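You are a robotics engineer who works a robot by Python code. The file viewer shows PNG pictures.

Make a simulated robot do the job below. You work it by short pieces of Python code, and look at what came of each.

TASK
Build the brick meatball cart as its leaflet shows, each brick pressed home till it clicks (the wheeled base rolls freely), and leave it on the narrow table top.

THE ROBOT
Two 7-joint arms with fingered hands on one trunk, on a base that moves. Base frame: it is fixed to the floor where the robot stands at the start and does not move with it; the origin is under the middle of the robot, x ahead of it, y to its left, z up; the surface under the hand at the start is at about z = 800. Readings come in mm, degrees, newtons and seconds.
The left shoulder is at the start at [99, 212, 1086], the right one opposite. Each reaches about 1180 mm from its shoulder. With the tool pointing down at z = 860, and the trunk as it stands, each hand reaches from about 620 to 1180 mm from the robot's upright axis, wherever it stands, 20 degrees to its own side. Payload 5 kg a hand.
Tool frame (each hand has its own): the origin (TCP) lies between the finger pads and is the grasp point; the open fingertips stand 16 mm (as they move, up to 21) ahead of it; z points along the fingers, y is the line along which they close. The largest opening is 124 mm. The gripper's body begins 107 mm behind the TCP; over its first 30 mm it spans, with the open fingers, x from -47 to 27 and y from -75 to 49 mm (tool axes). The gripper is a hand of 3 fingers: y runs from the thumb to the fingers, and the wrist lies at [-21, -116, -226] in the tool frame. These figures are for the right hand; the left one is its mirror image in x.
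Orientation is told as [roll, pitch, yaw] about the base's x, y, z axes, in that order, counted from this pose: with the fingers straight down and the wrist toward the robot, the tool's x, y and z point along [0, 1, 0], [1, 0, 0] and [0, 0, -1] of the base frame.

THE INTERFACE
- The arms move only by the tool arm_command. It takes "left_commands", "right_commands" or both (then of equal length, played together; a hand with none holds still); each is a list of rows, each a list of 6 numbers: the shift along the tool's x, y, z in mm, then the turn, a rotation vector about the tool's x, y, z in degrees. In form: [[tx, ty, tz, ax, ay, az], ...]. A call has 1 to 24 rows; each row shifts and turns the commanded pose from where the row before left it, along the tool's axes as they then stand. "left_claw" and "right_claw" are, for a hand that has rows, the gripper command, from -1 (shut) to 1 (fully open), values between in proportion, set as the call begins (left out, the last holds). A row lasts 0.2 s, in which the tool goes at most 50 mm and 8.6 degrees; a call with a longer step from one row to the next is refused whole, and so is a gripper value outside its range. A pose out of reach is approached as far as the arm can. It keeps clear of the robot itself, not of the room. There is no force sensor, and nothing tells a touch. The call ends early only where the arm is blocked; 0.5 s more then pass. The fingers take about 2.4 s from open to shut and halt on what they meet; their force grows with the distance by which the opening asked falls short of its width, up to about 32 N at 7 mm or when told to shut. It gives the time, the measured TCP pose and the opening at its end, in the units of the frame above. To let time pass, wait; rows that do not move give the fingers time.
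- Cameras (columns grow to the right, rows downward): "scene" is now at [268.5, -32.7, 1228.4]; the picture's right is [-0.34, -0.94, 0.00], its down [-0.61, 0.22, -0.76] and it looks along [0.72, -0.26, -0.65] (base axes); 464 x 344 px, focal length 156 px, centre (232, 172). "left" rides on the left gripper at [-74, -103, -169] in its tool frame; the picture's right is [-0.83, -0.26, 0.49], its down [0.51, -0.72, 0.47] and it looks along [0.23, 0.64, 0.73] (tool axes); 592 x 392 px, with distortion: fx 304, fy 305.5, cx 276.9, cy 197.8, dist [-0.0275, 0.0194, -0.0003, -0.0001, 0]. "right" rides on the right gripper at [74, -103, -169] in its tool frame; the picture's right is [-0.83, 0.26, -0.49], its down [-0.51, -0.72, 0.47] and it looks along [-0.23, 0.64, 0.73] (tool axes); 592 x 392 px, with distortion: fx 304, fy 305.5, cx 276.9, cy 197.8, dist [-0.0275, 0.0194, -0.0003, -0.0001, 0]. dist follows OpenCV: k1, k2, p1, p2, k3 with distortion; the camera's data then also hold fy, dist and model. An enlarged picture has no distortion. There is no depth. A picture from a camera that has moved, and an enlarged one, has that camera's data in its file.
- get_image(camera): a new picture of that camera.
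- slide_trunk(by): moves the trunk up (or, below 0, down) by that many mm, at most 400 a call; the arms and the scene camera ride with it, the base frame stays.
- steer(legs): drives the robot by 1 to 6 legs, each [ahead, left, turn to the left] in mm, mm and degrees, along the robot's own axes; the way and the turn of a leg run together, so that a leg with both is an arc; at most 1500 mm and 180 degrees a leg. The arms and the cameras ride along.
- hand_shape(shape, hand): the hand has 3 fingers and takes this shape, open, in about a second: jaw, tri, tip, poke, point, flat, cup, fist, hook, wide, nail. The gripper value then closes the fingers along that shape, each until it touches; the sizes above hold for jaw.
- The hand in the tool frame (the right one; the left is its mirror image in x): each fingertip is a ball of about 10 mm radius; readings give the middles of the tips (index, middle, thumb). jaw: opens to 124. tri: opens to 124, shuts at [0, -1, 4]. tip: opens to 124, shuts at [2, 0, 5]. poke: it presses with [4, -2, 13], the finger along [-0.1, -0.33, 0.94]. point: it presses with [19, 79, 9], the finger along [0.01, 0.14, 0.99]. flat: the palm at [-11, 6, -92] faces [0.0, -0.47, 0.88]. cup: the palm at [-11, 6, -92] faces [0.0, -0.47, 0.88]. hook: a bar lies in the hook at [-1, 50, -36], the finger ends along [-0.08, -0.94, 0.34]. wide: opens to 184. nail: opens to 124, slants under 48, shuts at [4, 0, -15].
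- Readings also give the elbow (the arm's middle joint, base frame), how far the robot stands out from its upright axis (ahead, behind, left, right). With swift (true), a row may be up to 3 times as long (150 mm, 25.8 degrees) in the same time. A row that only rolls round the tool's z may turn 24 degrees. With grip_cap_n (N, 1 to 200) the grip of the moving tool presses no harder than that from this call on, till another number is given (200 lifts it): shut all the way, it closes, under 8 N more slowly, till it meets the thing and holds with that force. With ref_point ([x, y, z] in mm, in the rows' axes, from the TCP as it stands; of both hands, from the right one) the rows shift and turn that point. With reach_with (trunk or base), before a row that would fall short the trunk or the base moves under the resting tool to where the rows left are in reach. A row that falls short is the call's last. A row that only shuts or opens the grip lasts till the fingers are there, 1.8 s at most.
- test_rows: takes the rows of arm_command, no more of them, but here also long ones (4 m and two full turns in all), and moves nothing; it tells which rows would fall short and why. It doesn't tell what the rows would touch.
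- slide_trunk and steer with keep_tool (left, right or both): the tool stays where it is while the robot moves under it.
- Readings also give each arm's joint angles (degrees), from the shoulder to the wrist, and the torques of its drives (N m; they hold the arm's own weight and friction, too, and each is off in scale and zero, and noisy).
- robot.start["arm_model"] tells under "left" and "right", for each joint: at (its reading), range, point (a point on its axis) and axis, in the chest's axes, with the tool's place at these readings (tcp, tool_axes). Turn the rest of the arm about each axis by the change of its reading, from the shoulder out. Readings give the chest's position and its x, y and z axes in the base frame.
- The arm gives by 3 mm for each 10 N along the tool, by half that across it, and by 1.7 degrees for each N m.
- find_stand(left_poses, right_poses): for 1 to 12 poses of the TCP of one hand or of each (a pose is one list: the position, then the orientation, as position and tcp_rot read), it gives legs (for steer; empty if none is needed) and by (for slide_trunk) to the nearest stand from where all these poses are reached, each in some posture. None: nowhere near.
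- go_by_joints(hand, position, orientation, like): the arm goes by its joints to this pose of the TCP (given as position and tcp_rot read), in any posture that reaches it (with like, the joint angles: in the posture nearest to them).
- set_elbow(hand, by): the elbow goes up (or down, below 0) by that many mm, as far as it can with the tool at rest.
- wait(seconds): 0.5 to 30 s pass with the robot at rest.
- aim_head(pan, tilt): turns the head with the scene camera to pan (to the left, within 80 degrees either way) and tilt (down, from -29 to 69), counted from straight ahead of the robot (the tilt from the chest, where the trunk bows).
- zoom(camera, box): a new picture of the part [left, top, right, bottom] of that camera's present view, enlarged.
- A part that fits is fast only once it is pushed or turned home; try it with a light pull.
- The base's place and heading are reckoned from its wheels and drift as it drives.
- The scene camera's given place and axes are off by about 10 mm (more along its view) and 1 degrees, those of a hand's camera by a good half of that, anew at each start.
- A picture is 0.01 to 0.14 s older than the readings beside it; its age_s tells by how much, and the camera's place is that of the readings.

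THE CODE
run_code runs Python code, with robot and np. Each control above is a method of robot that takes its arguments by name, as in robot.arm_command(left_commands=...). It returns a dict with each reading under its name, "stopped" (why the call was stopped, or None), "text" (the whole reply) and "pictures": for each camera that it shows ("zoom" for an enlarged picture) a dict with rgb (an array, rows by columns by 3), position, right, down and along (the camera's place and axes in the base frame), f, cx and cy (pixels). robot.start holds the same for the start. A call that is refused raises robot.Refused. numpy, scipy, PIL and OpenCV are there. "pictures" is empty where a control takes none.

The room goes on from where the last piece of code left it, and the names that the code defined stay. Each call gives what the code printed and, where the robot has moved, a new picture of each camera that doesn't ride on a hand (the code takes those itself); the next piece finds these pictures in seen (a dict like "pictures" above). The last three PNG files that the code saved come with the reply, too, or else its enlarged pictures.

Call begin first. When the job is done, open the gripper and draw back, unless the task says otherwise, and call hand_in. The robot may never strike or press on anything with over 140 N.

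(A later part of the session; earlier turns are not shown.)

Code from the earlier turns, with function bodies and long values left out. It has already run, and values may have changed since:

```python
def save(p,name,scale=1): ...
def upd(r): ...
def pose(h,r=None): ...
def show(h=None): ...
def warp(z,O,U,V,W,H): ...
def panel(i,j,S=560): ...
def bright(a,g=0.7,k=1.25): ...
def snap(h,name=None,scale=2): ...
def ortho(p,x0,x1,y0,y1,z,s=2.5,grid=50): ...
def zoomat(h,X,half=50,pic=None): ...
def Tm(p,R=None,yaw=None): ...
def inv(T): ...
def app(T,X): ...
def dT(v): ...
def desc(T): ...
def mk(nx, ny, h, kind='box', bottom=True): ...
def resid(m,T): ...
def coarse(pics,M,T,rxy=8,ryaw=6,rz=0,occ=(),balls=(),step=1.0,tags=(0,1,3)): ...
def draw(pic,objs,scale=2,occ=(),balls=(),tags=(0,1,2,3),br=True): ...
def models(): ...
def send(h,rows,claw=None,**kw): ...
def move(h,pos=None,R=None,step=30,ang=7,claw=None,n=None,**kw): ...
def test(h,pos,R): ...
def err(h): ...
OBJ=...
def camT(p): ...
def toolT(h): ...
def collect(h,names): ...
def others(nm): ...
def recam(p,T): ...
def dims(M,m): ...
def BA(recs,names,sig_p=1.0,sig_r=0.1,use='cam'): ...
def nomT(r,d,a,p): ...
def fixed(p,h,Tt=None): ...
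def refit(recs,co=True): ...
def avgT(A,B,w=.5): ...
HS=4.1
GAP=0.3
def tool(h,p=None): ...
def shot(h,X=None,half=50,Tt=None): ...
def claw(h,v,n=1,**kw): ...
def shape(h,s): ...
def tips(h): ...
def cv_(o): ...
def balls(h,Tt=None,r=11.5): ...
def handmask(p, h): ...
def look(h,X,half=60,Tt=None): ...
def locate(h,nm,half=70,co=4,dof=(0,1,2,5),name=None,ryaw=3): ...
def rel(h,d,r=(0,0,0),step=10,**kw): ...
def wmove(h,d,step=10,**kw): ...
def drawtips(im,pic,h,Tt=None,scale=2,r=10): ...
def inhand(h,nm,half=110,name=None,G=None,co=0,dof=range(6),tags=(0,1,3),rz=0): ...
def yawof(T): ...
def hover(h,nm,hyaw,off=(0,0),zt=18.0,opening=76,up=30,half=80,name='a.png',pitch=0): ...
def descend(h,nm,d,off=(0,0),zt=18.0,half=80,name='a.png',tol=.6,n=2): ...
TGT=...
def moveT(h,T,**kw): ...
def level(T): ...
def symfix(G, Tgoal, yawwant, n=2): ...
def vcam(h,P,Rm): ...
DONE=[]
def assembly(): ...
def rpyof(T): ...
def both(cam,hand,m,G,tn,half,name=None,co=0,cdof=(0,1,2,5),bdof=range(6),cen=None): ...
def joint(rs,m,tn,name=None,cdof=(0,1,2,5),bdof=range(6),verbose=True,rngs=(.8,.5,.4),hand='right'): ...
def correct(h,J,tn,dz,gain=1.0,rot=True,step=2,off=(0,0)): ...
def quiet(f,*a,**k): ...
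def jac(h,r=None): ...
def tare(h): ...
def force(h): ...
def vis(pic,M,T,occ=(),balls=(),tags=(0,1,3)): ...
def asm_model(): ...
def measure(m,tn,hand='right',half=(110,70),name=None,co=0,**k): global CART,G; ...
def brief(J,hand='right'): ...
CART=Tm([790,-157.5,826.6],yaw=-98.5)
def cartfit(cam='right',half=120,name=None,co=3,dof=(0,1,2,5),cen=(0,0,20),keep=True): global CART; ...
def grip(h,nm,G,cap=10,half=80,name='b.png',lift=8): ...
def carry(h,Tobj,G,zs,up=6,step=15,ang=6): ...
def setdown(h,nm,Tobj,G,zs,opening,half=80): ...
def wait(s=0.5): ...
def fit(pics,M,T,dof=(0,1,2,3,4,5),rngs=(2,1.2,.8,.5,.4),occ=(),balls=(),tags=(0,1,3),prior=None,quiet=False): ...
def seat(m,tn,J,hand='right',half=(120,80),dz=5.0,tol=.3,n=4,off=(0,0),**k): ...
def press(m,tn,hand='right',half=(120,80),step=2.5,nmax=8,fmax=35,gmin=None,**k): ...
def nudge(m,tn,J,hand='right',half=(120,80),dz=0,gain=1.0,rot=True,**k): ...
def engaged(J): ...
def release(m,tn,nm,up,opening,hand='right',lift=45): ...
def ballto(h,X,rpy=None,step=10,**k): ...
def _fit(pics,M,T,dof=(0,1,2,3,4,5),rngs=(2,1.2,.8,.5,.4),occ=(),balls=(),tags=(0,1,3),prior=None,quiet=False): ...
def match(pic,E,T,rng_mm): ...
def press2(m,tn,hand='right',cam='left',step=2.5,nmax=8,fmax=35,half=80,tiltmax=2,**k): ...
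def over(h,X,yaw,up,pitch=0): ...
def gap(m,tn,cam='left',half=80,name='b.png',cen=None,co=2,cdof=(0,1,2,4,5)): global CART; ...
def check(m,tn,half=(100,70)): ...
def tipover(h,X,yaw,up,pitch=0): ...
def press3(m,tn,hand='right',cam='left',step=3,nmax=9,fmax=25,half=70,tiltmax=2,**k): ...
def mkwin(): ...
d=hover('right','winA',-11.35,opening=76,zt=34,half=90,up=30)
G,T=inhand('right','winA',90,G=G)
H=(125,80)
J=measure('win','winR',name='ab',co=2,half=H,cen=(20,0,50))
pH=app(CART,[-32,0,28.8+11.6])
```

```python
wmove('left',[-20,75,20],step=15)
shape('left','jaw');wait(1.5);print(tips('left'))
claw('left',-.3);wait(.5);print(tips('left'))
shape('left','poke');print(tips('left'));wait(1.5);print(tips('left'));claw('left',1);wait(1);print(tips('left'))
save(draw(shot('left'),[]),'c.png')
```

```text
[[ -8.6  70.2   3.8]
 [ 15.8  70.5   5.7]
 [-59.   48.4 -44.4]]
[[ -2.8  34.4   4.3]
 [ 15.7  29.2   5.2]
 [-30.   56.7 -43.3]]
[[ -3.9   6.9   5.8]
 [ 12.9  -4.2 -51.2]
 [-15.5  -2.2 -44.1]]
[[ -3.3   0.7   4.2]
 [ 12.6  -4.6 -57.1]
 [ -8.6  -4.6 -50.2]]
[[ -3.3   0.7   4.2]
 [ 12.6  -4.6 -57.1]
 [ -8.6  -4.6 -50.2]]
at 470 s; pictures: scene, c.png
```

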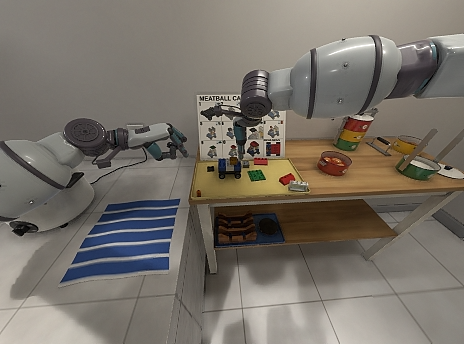

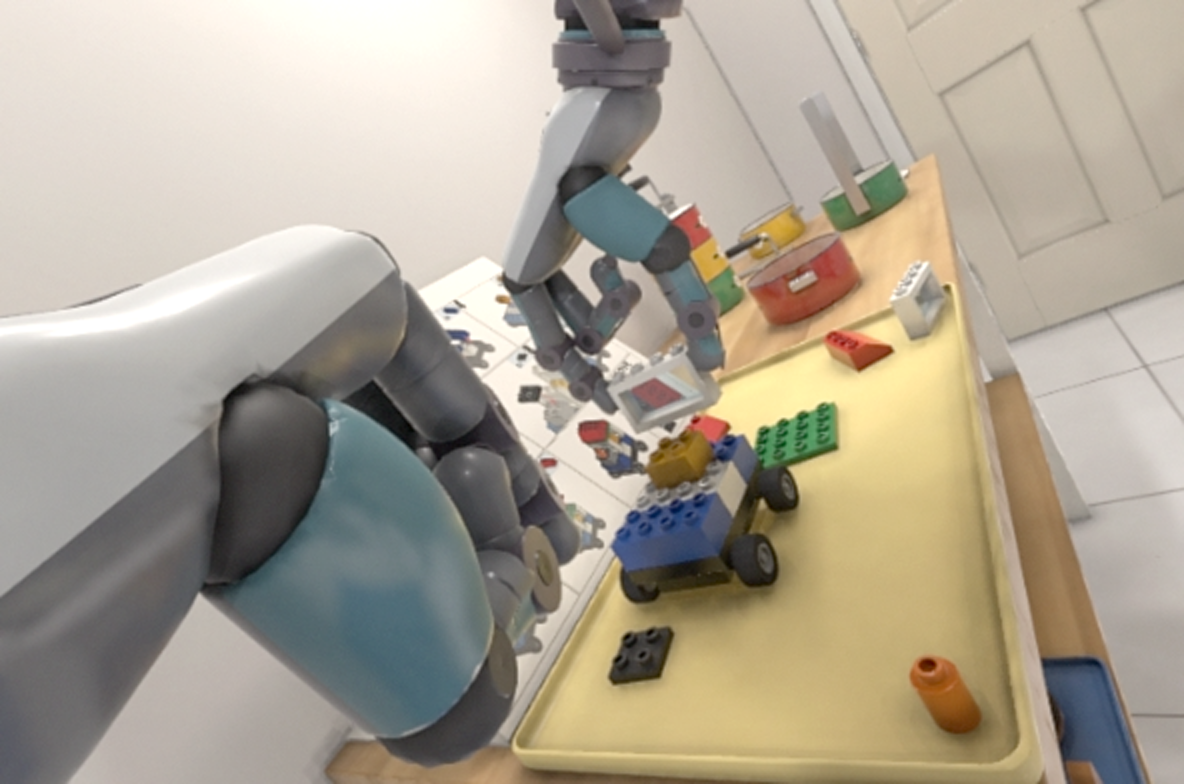

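```python
BALL=np.array([-3.7,0.8,4.2])
ballto('left',pH+[0,10,30],step=12);ballto('left',pH+[0,0,8],step=6);wait(.6)
e=app(tool('left'),tips('left')[0])-(pH+[0,0,8]);print(e);wmove('left',-e+[0,0,-4],step=2);wait(.5);tare('left')
e=app(tool('left'),tips('left')[0])-pH;print(e)
wmove('left',[-e[0]*.7,-e[1]*.7,-e[2]-3.5],step=1.5);wait(.5);print(app(tool('left'),tips('left')[0])-pH,force('left'),tips('left'))
H=(125,90)
J=measure('win','winR',name='ab',co=2,half=H,cen=(20,0,50));brief(J);show()
```

```text
[-0.01 -1.24  1.13]
[0.34 1.37 3.37]
[-0.88 -0.16 -1.73] [-0.46  0.75  2.04] [[ -4.4   1.8   4.3]
 [ 12.6  -4.6 -57.1]
 [ -8.6  -4.6 -50.2]]
right: cart p=[792.18, -157.51, 826.84] rpy=[0.0, 0.0, -101.44] (0.70/588) | brick-target p=[ 2.05 -0.95 29.28] rpy=[0.09 0.05 0.59] (0.92/210)
left: cart p=[791.9, -157.65, 826.85] rpy=[0.0, 0.0, -101.49] (0.79/333) | brick-target p=[ 1.93 -1.   29.31] rpy=[-0.33  1.58  0.68] (0.62/109)
JOINT cart p=[791.86, -157.63, 826.83] rpy=[0.0, 0.0, -101.43] | brick-target p=[ 2.02 -1.02 29.37] rpy=[-0.01  0.    0.56] [(0.7, 589), (0.92, 203), (0.8, 332), (0.76, 110)]
   G p=[-0.98, -0.66, 33.42] rpy=[179.7, 0.01, -179.7] err [ 0.19  3.53  3.06 -0.02 -0.1   0.3 ] open 58.0 tq [34.23, 6.87, 17.98, -4.33, -1.23, 0.24, 0.2]
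D [ 2.02 -1.02 29.37] [-0.   0.   0.6] | G [-1.  -0.7 33.4] | cart [ 791.9 -157.6  826.8] [   0.     0.  -101.4] | err [0.2 3.5 3.1] open 58.0 F [ 0.  0. -0.] [0.7, 0.92, 0.79, 0.62]
left [799.7, -121.4, 866.3] [-0.2, -38.1, -74.7] open 0.0 J [103.2, 34.1, -71.2, 94.2, 112.7, -28.5, -42.5] T [41.49, 0.61, 20.74, 6.11, 0.52, 1.09, 0.32] elb [483.5, 451.5, 935.8]
right [783.9, -196.5, 918.4] [0.0, -0.3, -10.5] open 58.0 J [-26.2, 131.5, 62.4, 113.0, 66.6, -67.6, 80.9] T [34.23, 6.87, 17.98, -4.33, -1.23, 0.24, 0.2] elb [411.0, -547.9, 1230.0]
at 478 s; pictures: scene, a.png, b.png
```

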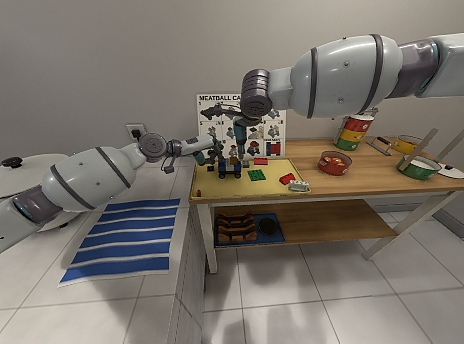

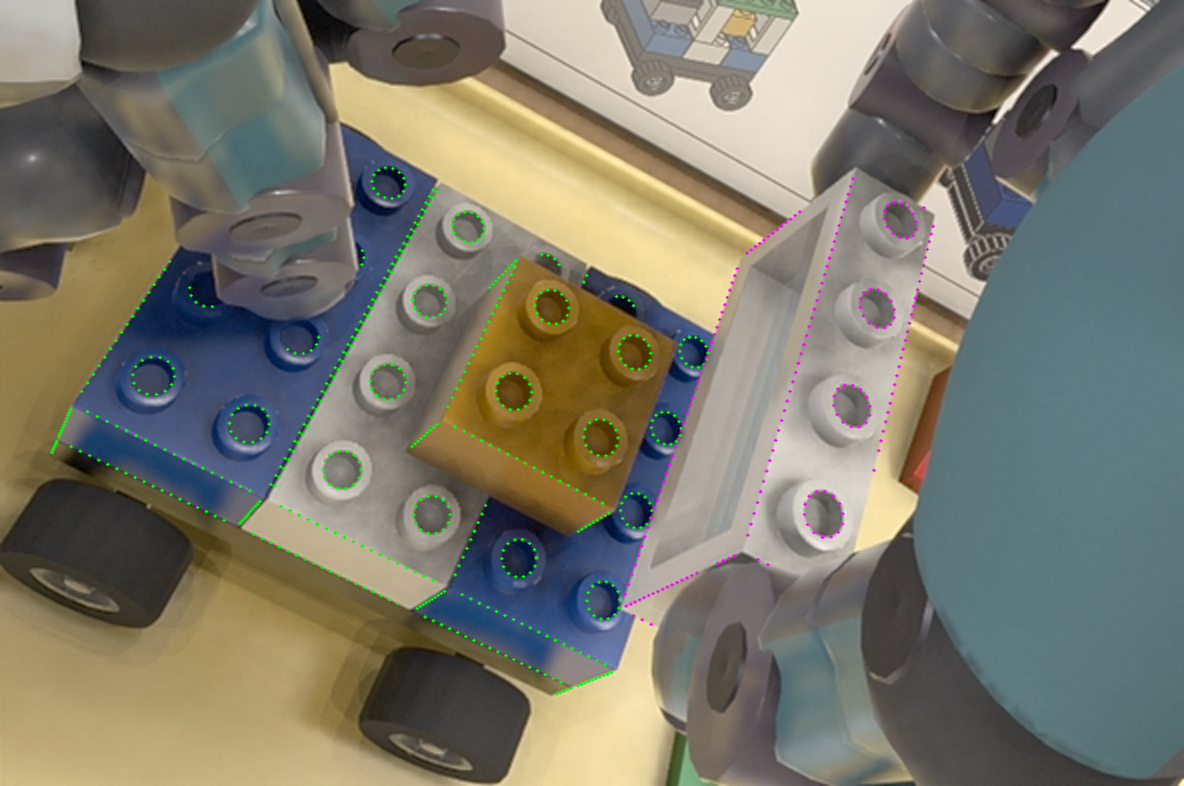

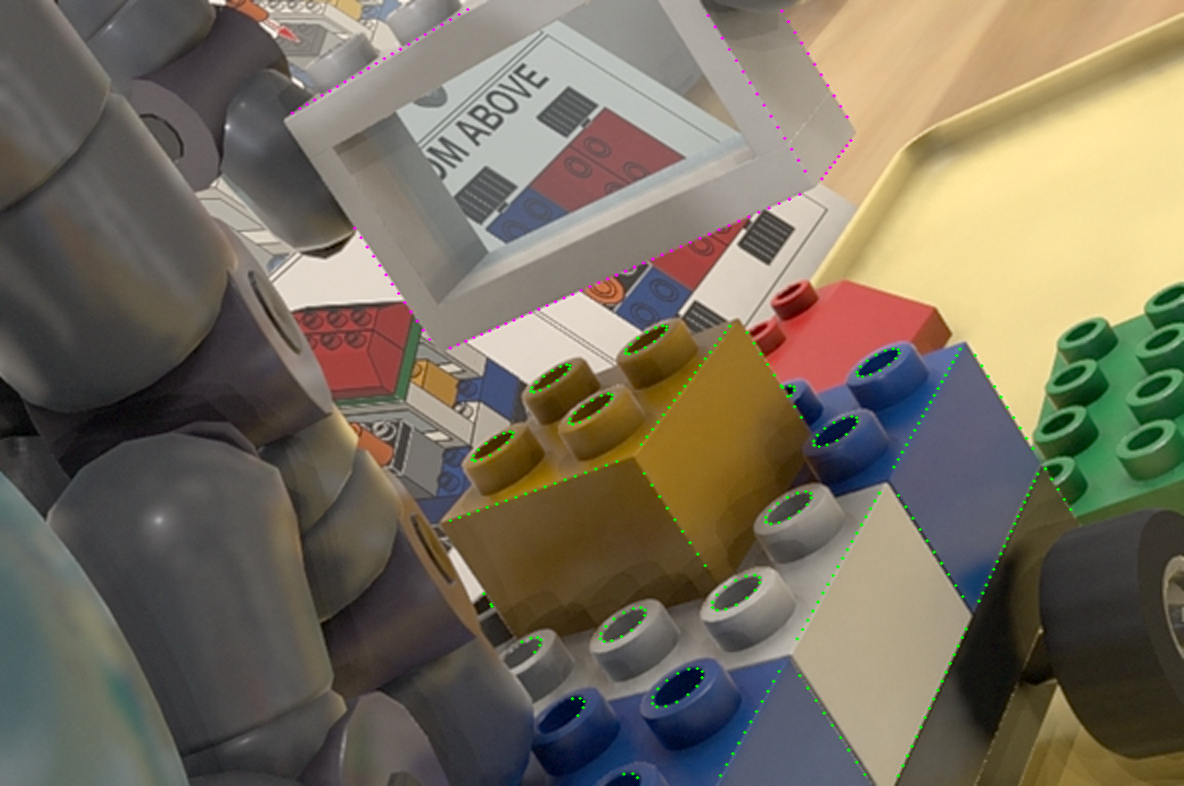

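```python
wmove('left',[0,0,-3],step=1.5);wait(.5);print(force('left'))
K=dict(cen=(24,0,42));H=(115,90)
J=quiet(measure,'win','winR',half=H,**K);brief(J)
correct('right',J,'winR',22,off=(2.5,0));J=quiet(measure,'win','winR',half=H,**K);brief(J)
correct('right',J,'winR',9,off=(2,0),step=3);J=quiet(measure,'win','winR',half=H,**K);brief(J)
J=seat('win','winR',J,half=H,dz=5.5,**K);tare('right');print(force('left'))
```

```text
[-0.41  0.36  6.04]
D [ 2.62 -1.27 29.57] [ 0.  -0.1  0.5] | G [-1.  -0.6 33.4] | cart [ 791.9 -156.5  826.9] [   0.     0.  -101.4] | err [-0.2  3.6  3.5] open 58.0 F [ 0. -0. -3.] [0.72, 0.9, 0.75, 0.88]
D [ 3.05 -0.45 21.62] [0. 0. 0.] | G [-0.9 -0.7 33.3] | cart [ 791.9 -156.6  827. ] [   0.     0.  -101.4] | err [-1.   1.6  3.9] open 58.0 F [ 1.  0. -1.] [0.72, 0.97, 0.72, 0.75]
D [1.95 0.2  9.55] [ 0.8 -0.1 -0.3] | G [-0.7 -0.5 33.4] | cart [ 791.7 -156.   827.1] [   0.     0.  -101.3] | err [-2.2  1.9  3.7] open 57.5 F [ 2.  0. -3.] [0.73, 0.95, 0.74, 0.61]
D [0.04 0.06 4.98] [-0.1 -0.  -0.4] | G [-0.7 -0.6 33.3] | cart [ 792.2 -156.   826.5] [   0.     0.  -101.3] | err [-1.9  1.7  1.8] open 57.5 F [ 3.  1. -3.] [0.73, 0.95, 0.69, 0.57]
[1.   0.42 6.83]
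at 486 s; pictures: scene, a.png, b.png
```

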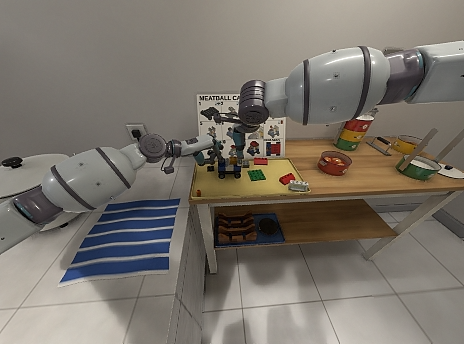

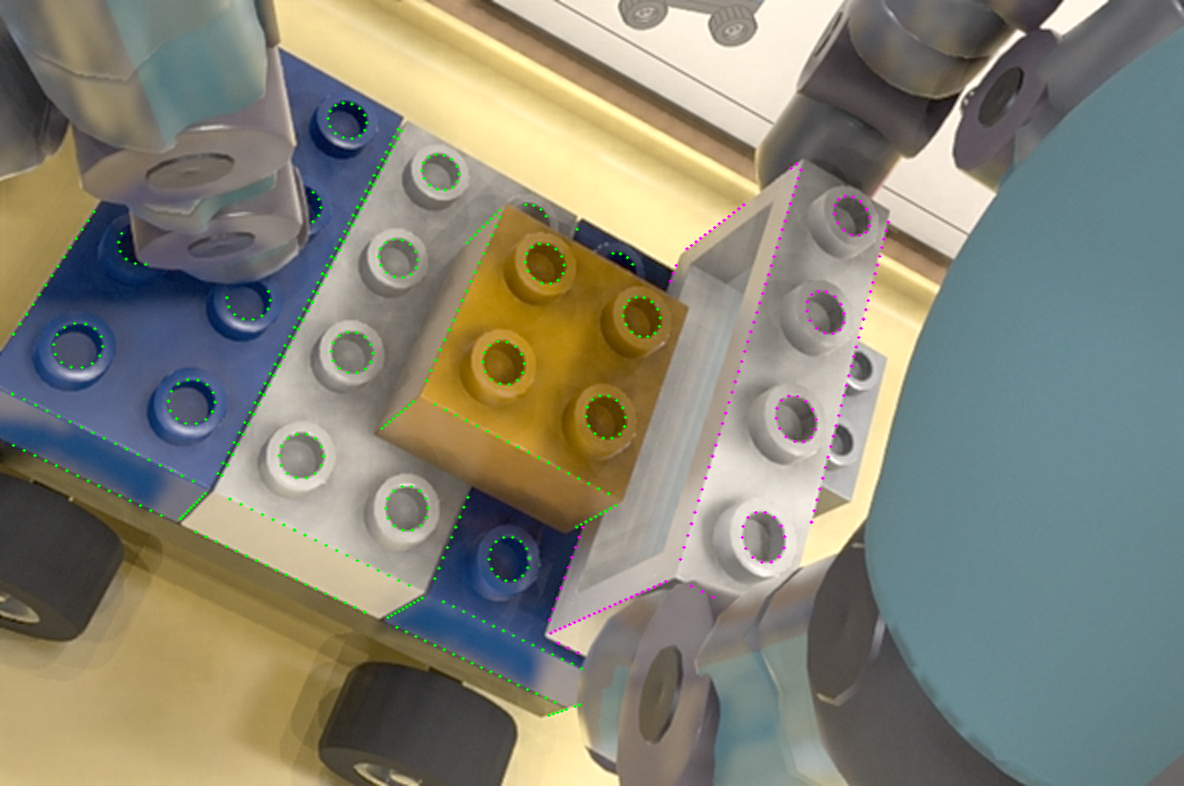

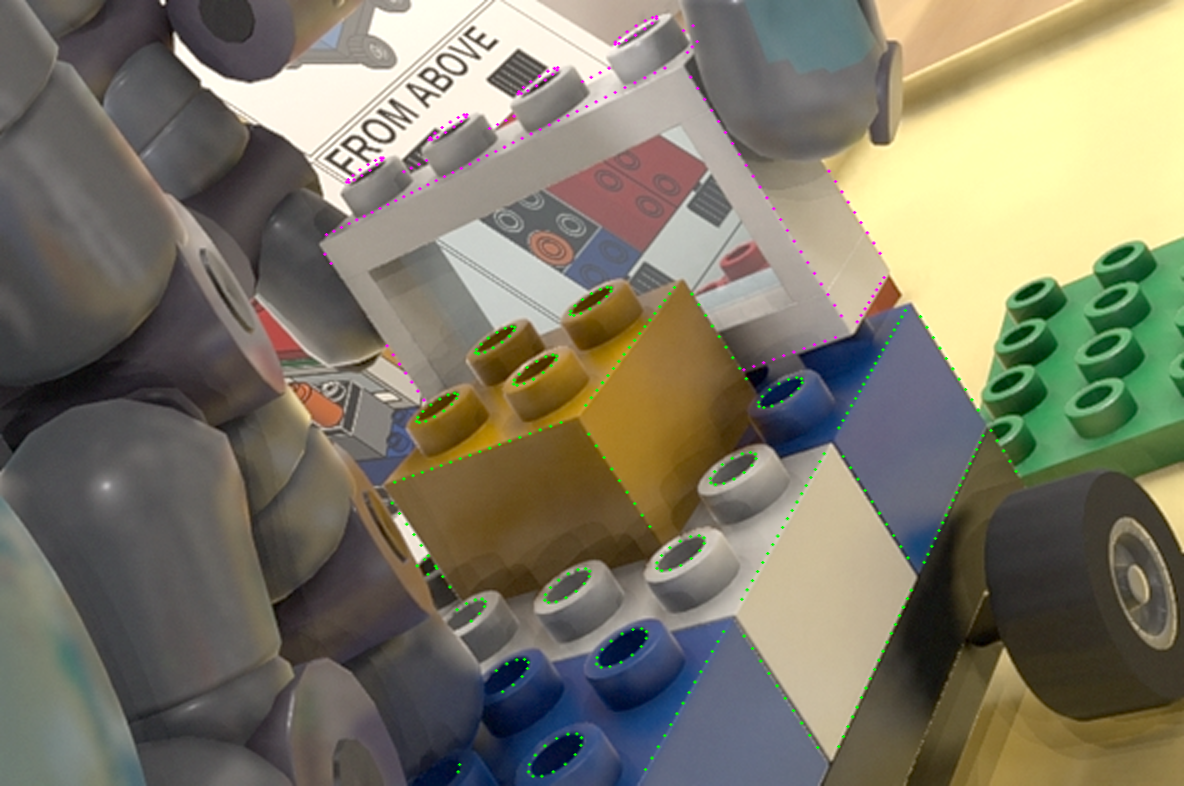

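```python
J=nudge('win','winR',J,half=H,dz=-3,**K)
for i in range(3):
    if engaged(J): break
    J=nudge('win','winR',J,half=H,dz=-.5,**K)
if engaged(J):
    wmove('right',[0,0,-1],step=1)
    claw('right',-1,grip_cap_n=14);wait(.5);J=quiet(measure,'win','winR',half=H,**K);brief(J)
    J=press('win','winR',half=H,step=2,fmax=18,**K);print(force('left'))
```

```text
D [-0.07 -0.04  3.27] [-0.1  0.  -0. ] | G [-0.8 -0.5 33.4] | cart [ 792.3 -156.3  826.4] [   0.     0.  -101.3] | err [-0.9  2.5  2.8] open 57.5 F [-1.  0.  4.] [0.71, 0.95, 0.69, 0.56]
D [-0.06 -0.04  3.17] [-0.2  0.1  0. ] | G [-0.9 -0.7 33.5] | cart [ 792.6 -156.8  826.4] [   0.     0.  -101.3] | err [-0.7  2.4  3.8] open 56.2 F [-1. -1.  4.] [0.69, 0.97, 0.7, 0.58]
D [-0.04 -0.06  2.92] [-0.4 -2.8  0.1] | G [-2.4 -0.9 33. ] | cart [ 791.9 -158.   826.7] [   0.4    0.1 -101.2] | err [-0.6  2.6  5.3] open 56.1 F [-3. -1. 10.] [0.76, 0.91, 0.71, 0.75]
D [0.08 0.06 2.76] [-0.2 -3.2  0.1] | G [-2.7 -0.6 33. ] | cart [ 792.1 -157.8  827.2] [   0.3    0.1 -101.1] | err [0.3 3.4 9.1] open 56.2 F [-2. -2. 11.] [0.74, 0.89, 0.72, 0.74]
halt 4
[-0.83  2.16  3.96]
at 491 s; pictures: scene, a.png, b.png
```

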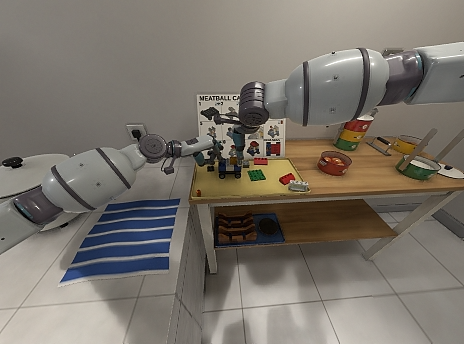

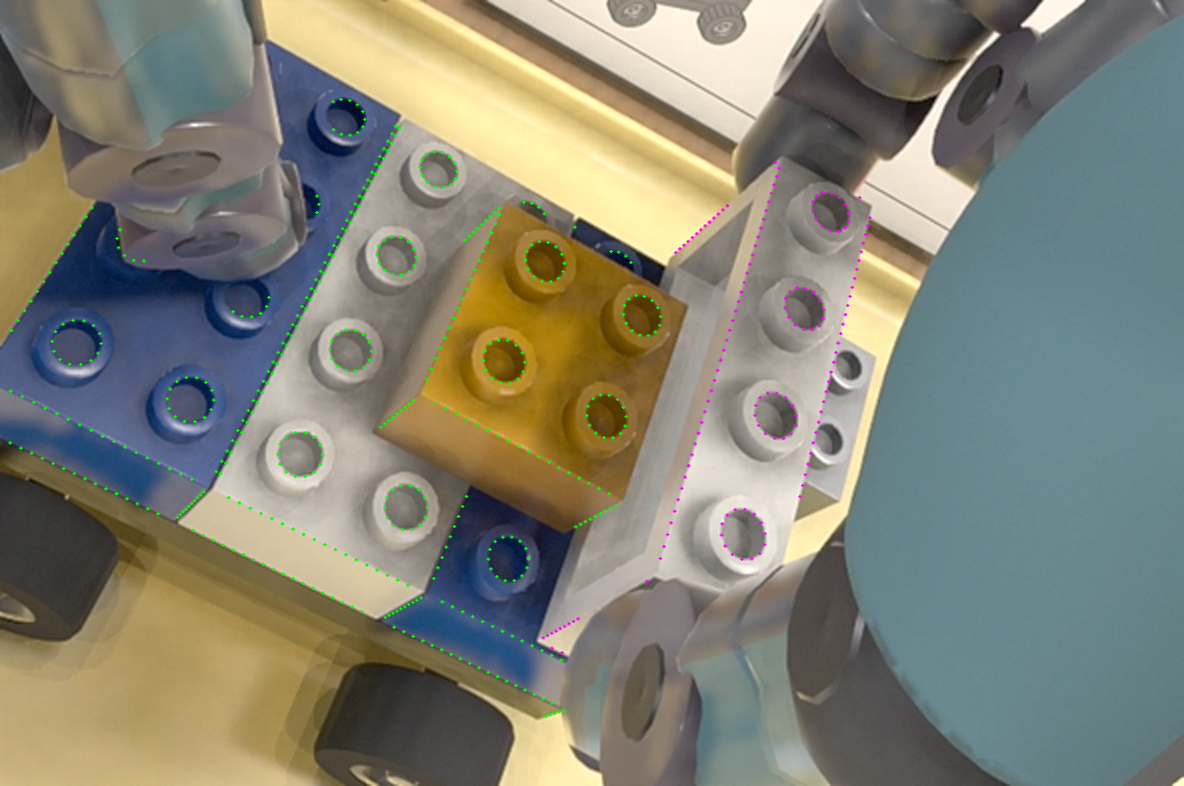

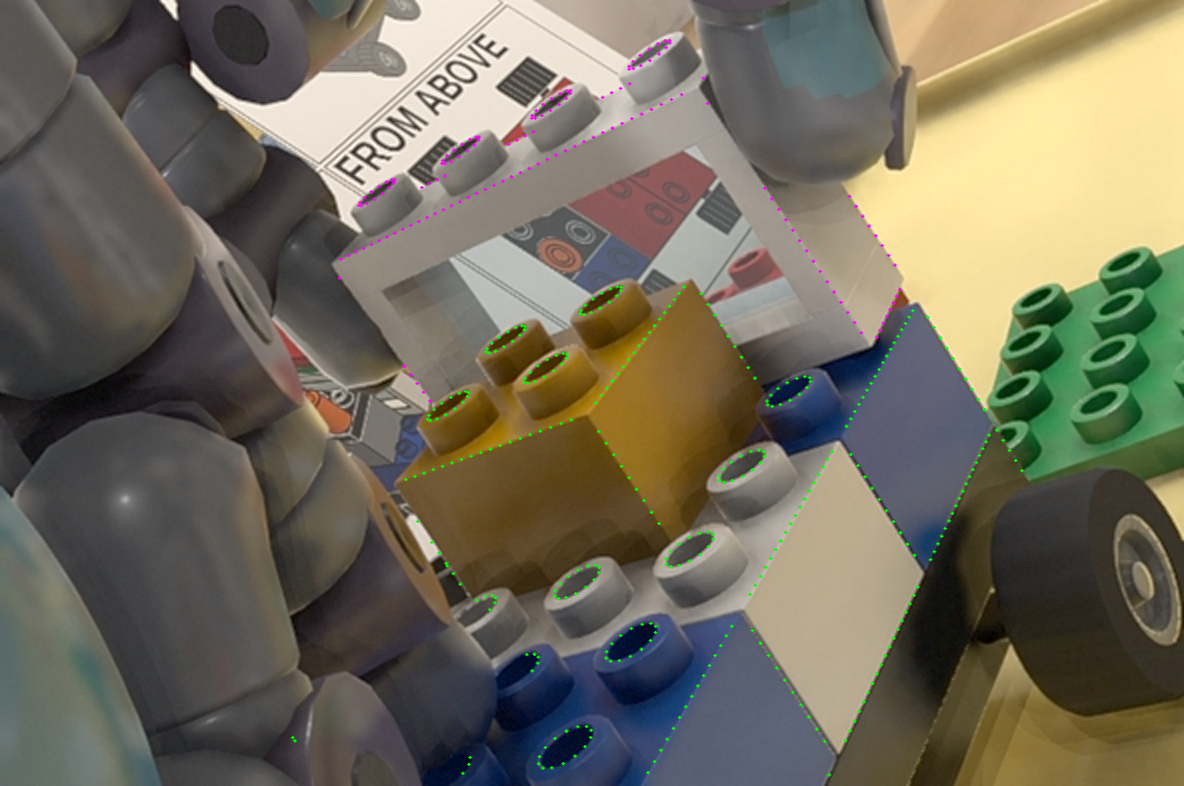

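```python
def press_up(m,tn,J,hgt,hand='right',half=(115,90),step=1.5,nmax=8,fmax=20,**k):
    for i in range(nmax):
        lean=rpyof(J['D'])[1];dx=-np.radians(lean)*hgt*.8
        dz=-step if abs(lean)<2 else 0
        wmove(hand,J['Tc'][:3,:3]@np.array([dx,0,0])+[0,0,dz],step=1);wait(.5)
        J=quiet(measure,m,tn,hand,half,'ab',cdof=(0,1,2,4,5),**k);brief(J,hand)
        if J['D'][2,3]<.5: print('HOME');break
        if abs(rpyof(J['Tc'])[1])>2 or force(hand)[2]>fmax or min(J['q'][:2])<.4 or np.abs(rpyof(J['D'])).max()>5: print('halt');break
    return J
J=press_up('win','winR',J,30,**K);print(force('left'))
```

```text
D [0.1  0.08 2.68] [ 0.  -2.7  0.1] | G [-2.5 -0.5 33.2] | cart [ 791.4 -158.3  827.2] [  -0.     0.1 -101.1] | err [-0.   3.8  9. ] open 56.1 F [-2. -1. 11.] [0.7, 0.91, 0.69, 0.68]
D [0.07 0.05 2.55] [-0.1 -1.8  0.2] | G [-2.  -0.7 33.1] | cart [ 791.3 -159.2  826.6] [  -0.     0.2 -101.1] | err [-0.1  2.1  7.6] open 56.1 F [-3.  1. 10.] [0.71, 0.91, 0.67, 0.71]
D [-0.29 -0.26  1.43] [-0.3 -0.   0. ] | G [-0.8 -1.1 32.7] | cart [ 791.1 -158.8  826.9] [   0.     0.2 -101. ] | err [-0.3  3.7  7.4] open 56.1 F [-3. -0.  9.] [0.73, 0.97, 0.68, 0.53]
D [0.11 0.07 0.12] [ 0.2 -0.4  0.1] | G [-1.2 -0.5 32.8] | cart [ 791.6 -158.8  827.1] [  -0.     0.1 -101.1] | err [-1.4  2.7  8.2] open 56.2 F [-1. -1. 10.] [0.72, 0.93, 0.67, 0.44]
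HOME
[-0.21  0.04  3.17]
at 497 s; pictures: scene, a.png, b.png
```

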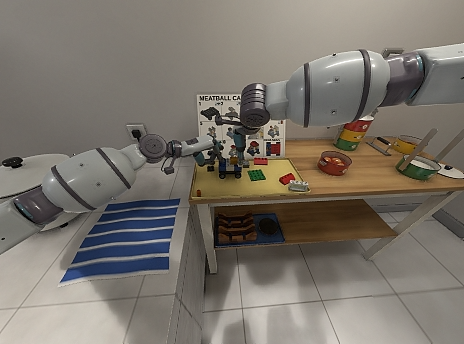

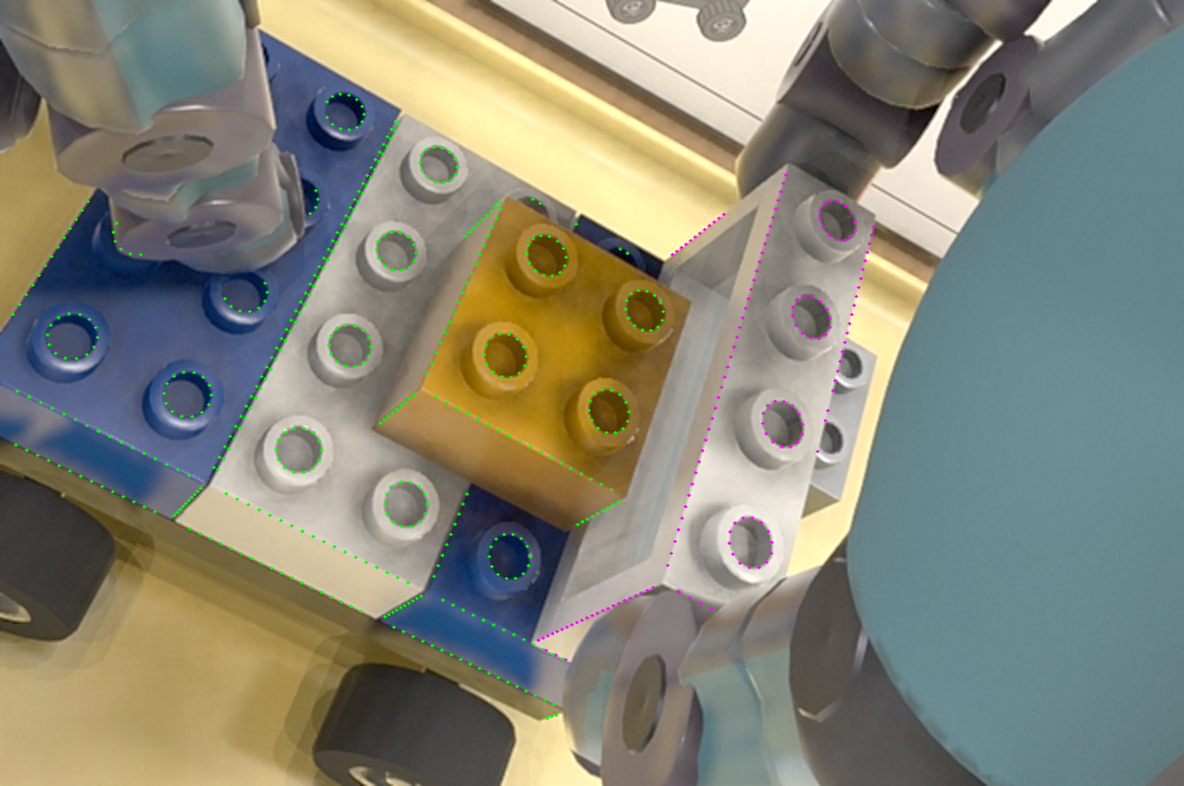

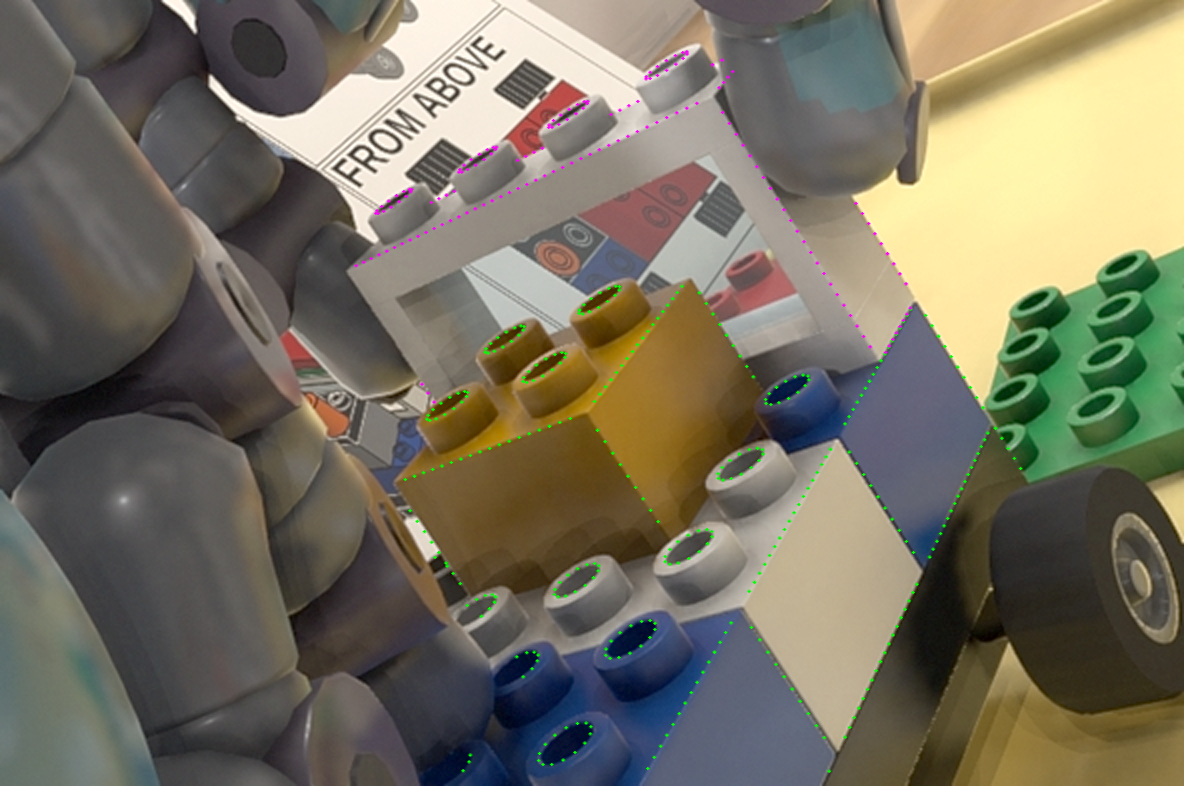

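```python
wmove('right',[0,0,-2.5],step=1);wait(.5);J=quiet(measure,'win','winR',half=H,cdof=(0,1,2,4,5),**K);brief(J)
release('win','winR','winA',8,80,lift=35)
DONE.pop();g=gap('win','winR','right',115,'c.png',cen=(24,0,42));print(g['dz'],g['D'],g['tilt'],g['inl']);DONE.append(('win','winR'))
wmove('left',[0,0,12],step=3);ballto('left',pH+[-15,60,40],[0,-48,-75],step=12);show('left')
print(test('right',[623.3,-386,838],[0,0,66]),test('right',[623.3,-386,838],[0,0,-114]))
d=hover('right','winB',-24.02+90,opening=76,zt=34,half=90,up=30)
```

```text
D [-0.35 -0.4   0.71] [ 0.  -0.  -0.1] | G [-0.5 -1.4 31.7] | cart [ 791.2 -159.   826.8] [   0.     0.2 -101. ] | err [-0.8  2.1  9.8] open 56.7 F [-3.  0. 13.] [0.71, 0.97, 0.7, 0.55]
F [-2.64 -0.1   2.03] [ 0.25  1.68  2.74 -0.1  -0.28  0.15]
-0.3091428484616472 [0.02 0.04 0.24] [ 0.14 -0.47] (0.73, 0.85, 0.94)
left [783.5, -61.5, 910.0] [0.0, -47.6, -75.0] open 0.0 J [93.6, 39.4, -58.1, 99.0, 122.4, -30.6, -54.1] T [39.62, 3.62, 20.6, 7.5, 0.95, 0.95, 0.37] elb [436.6, 492.3, 892.7]
ok ok
fit p=[623.0, -385.24, 804.02] rpy=[0.0, 0.0, -23.96] N 245 inl 0.96 med 0.053
to go [  0.25  -0.98 -32.63] err [-0.92  2.31  2.27  0.05 -0.13  0.32]
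at 512 s; pictures: scene, c.png, a.png
```

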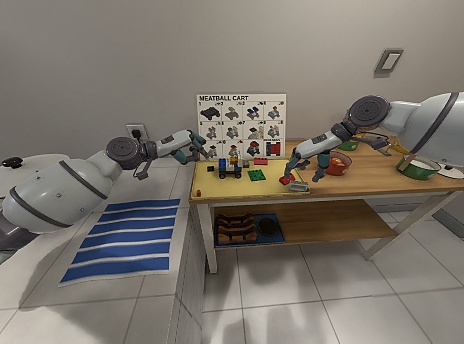

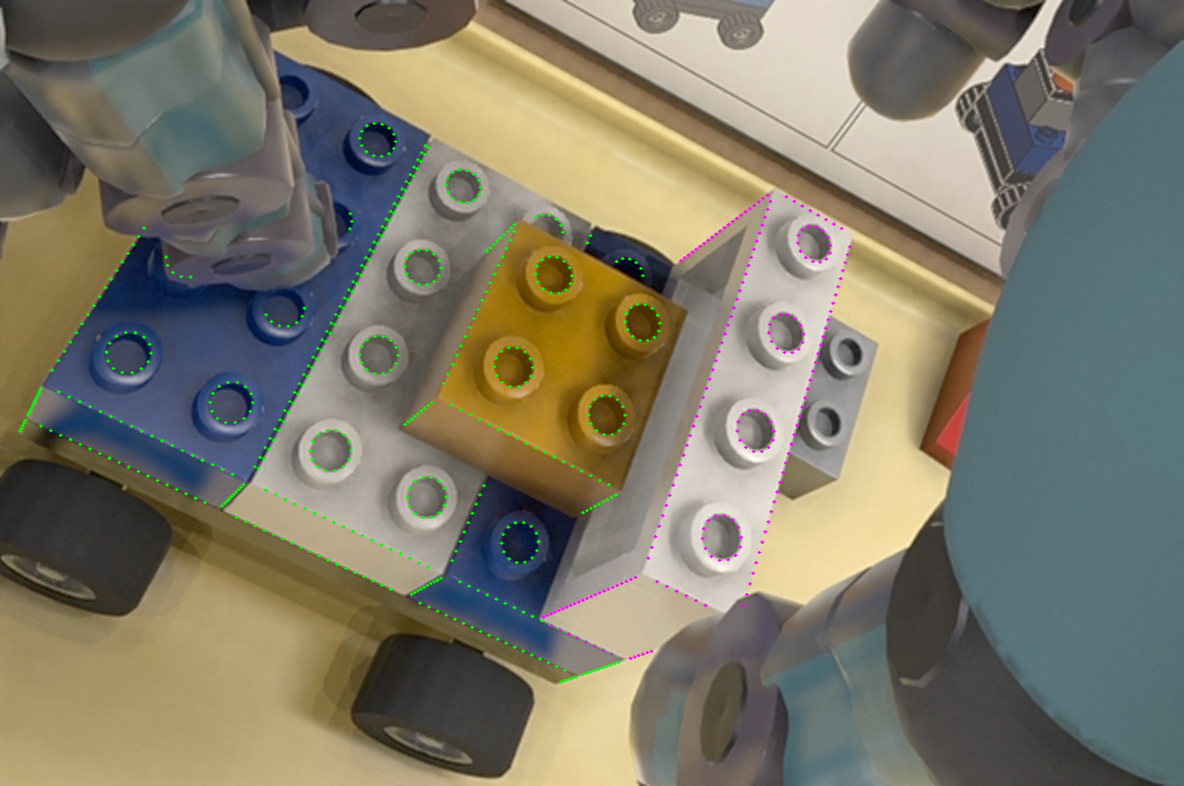

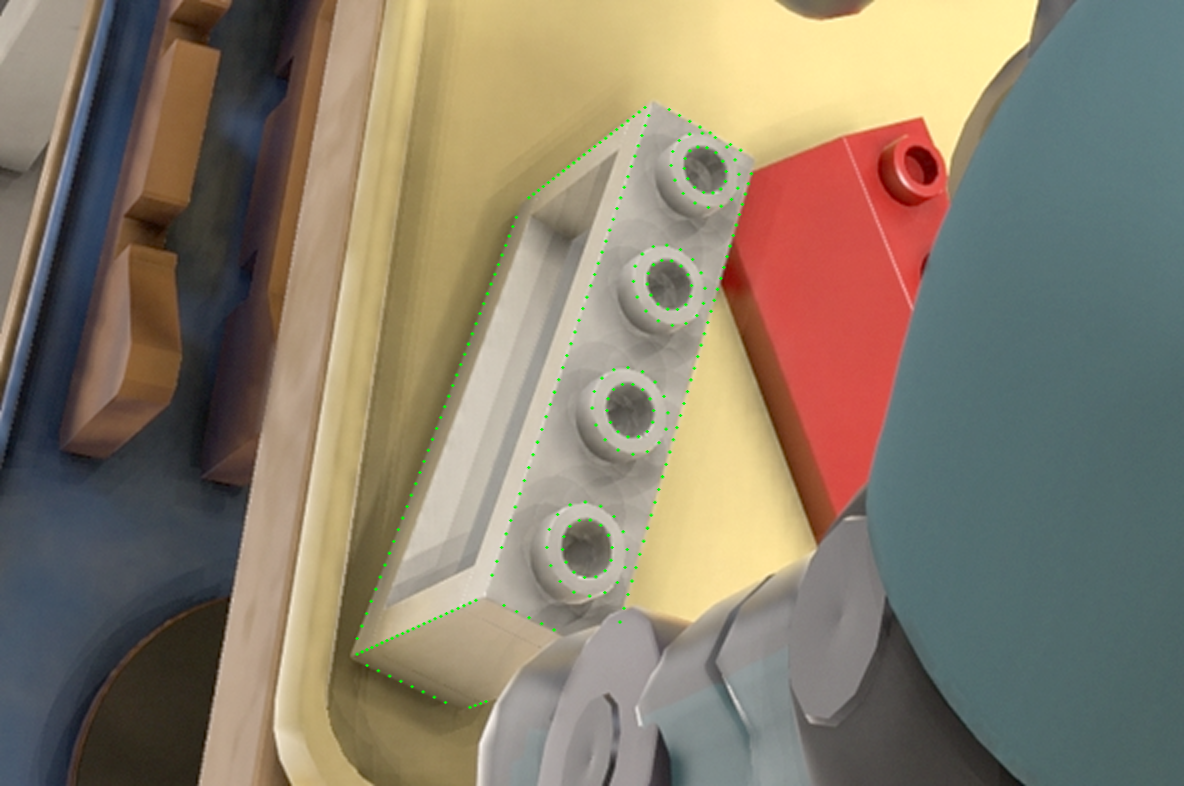

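```python
G=descend('right','winB',d,zt=34,half=90,off=(0,0));print(tips('right'))
G=grip('right','winB',G,cap=8,half=90,name='c.png')
G=symfix(G,CART@TGT['winF'],-11)
carry('right',CART@Tm([-1,0,42])@TGT['winF'],G,945,up=4)
G,T=inhand('right','winB',90,G=G)
K=dict(cen=(0,0,50));H=(115,110)
J=measure('win','winF',name='ab',co=2,half=H,**K);tare('right');brief(J)
```

```text
fit p=[622.36, -385.56, 803.89] rpy=[0.0, 0.0, -23.98] N 256 inl 0.95 med 0.059
to go [-1.06  0.07 -4.02]
fit p=[623.25, -385.32, 804.3] rpy=[0.0, 0.0, -23.93] N 257 inl 0.93 med 0.052
to go [-1.15  0.09  0.68]
fit p=[622.82, -386.27, 803.72] rpy=[0.0, 0.0, -23.93] N 255 inl 0.91 med 0.057
to go [-0.12 -0.15 -0.42]
[[  1.4  47.1   4.6]
 [-12.8  -4.3 -56.5]
 [ -0.5 -49.7   4.1]]
fit p=[623.04, -386.4, 803.54] rpy=[0.07, 0.13, -24.07] N 214 inl 0.95 med 0.052
  G p=[-0.05, -0.31, 34.55] rpy=[179.96, -0.26, -179.62] open 58.3 tips in obj [[-0.9, 38.0, 29.6], [12.2, -4.8, 102.8], [-0.2, -41.1, 31.1]]
fit p=[623.04, -385.98, 811.19] rpy=[0.04, 0.19, -24.06] N 214 inl 0.93 med 0.034
  G p=[0.02, -0.39, 34.45] rpy=[179.95, -0.33, -179.63] open 58.3 tips in obj [[-0.9, 38.1, 29.5], [12.7, -1.5, 105.3], [-0.2, -41.0, 31.0]]
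fit p=[794.79, -148.84, 902.3] rpy=[-0.28, -0.17, -99.98] N 212 inl 0.94 med 0.039
  G p=[-0.22, -0.55, 34.29] rpy=[179.68, -0.05, -179.86] open 57.9 tips in obj [[-0.8, 38.1, 29.5], [13.0, -1.9, 105.1], [-0.7, -41.1, 31.4]]
right: cart p=[792.64, -158.61, 825.81] rpy=[0.0, 0.0, -100.8] (0.88/434) | brick-target p=[-1.97  0.29 47.7 ] rpy=[-0.23 -0.22  0.84] (0.93/213)
left: cart p=[791.88, -159.75, 827.56] rpy=[0.0, 0.0, -100.94] (0.61/679) | brick-target p=[-4.1  -0.97 48.1 ] rpy=[-0.52  0.44  1.35] (0.84/116)
JOINT cart p=[791.99, -159.09, 826.56] rpy=[0.0, 0.0, -100.83] | brick-target p=[-2.01  0.32 47.74] rpy=[-0.37 -0.22  0.81] [(0.89, 425), (0.93, 209), (0.64, 680), (0.68, 123)]
   G p=[-0.2, -0.61, 34.19] rpy=[179.68, -0.01, -179.86] err [-0.06  2.23  0.25  0.13  0.03  0.53] open 57.9 tq [34.7, 5.12, 20.1, -4.26, -1.31, 0.22, 0.31]
D [-2.01  0.32 47.74] [-0.4 -0.2  0.8] | G [-0.2 -0.6 34.2] | cart [ 792.  -159.1  826.6] [   0.     0.  -100.8] | err [-0.1  2.2  0.2] open 57.9 F [-0. -0. -0.] [0.88, 0.93, 0.61, 0.84]
at 529 s; pictures: scene, c.png, a.png, b.png
```

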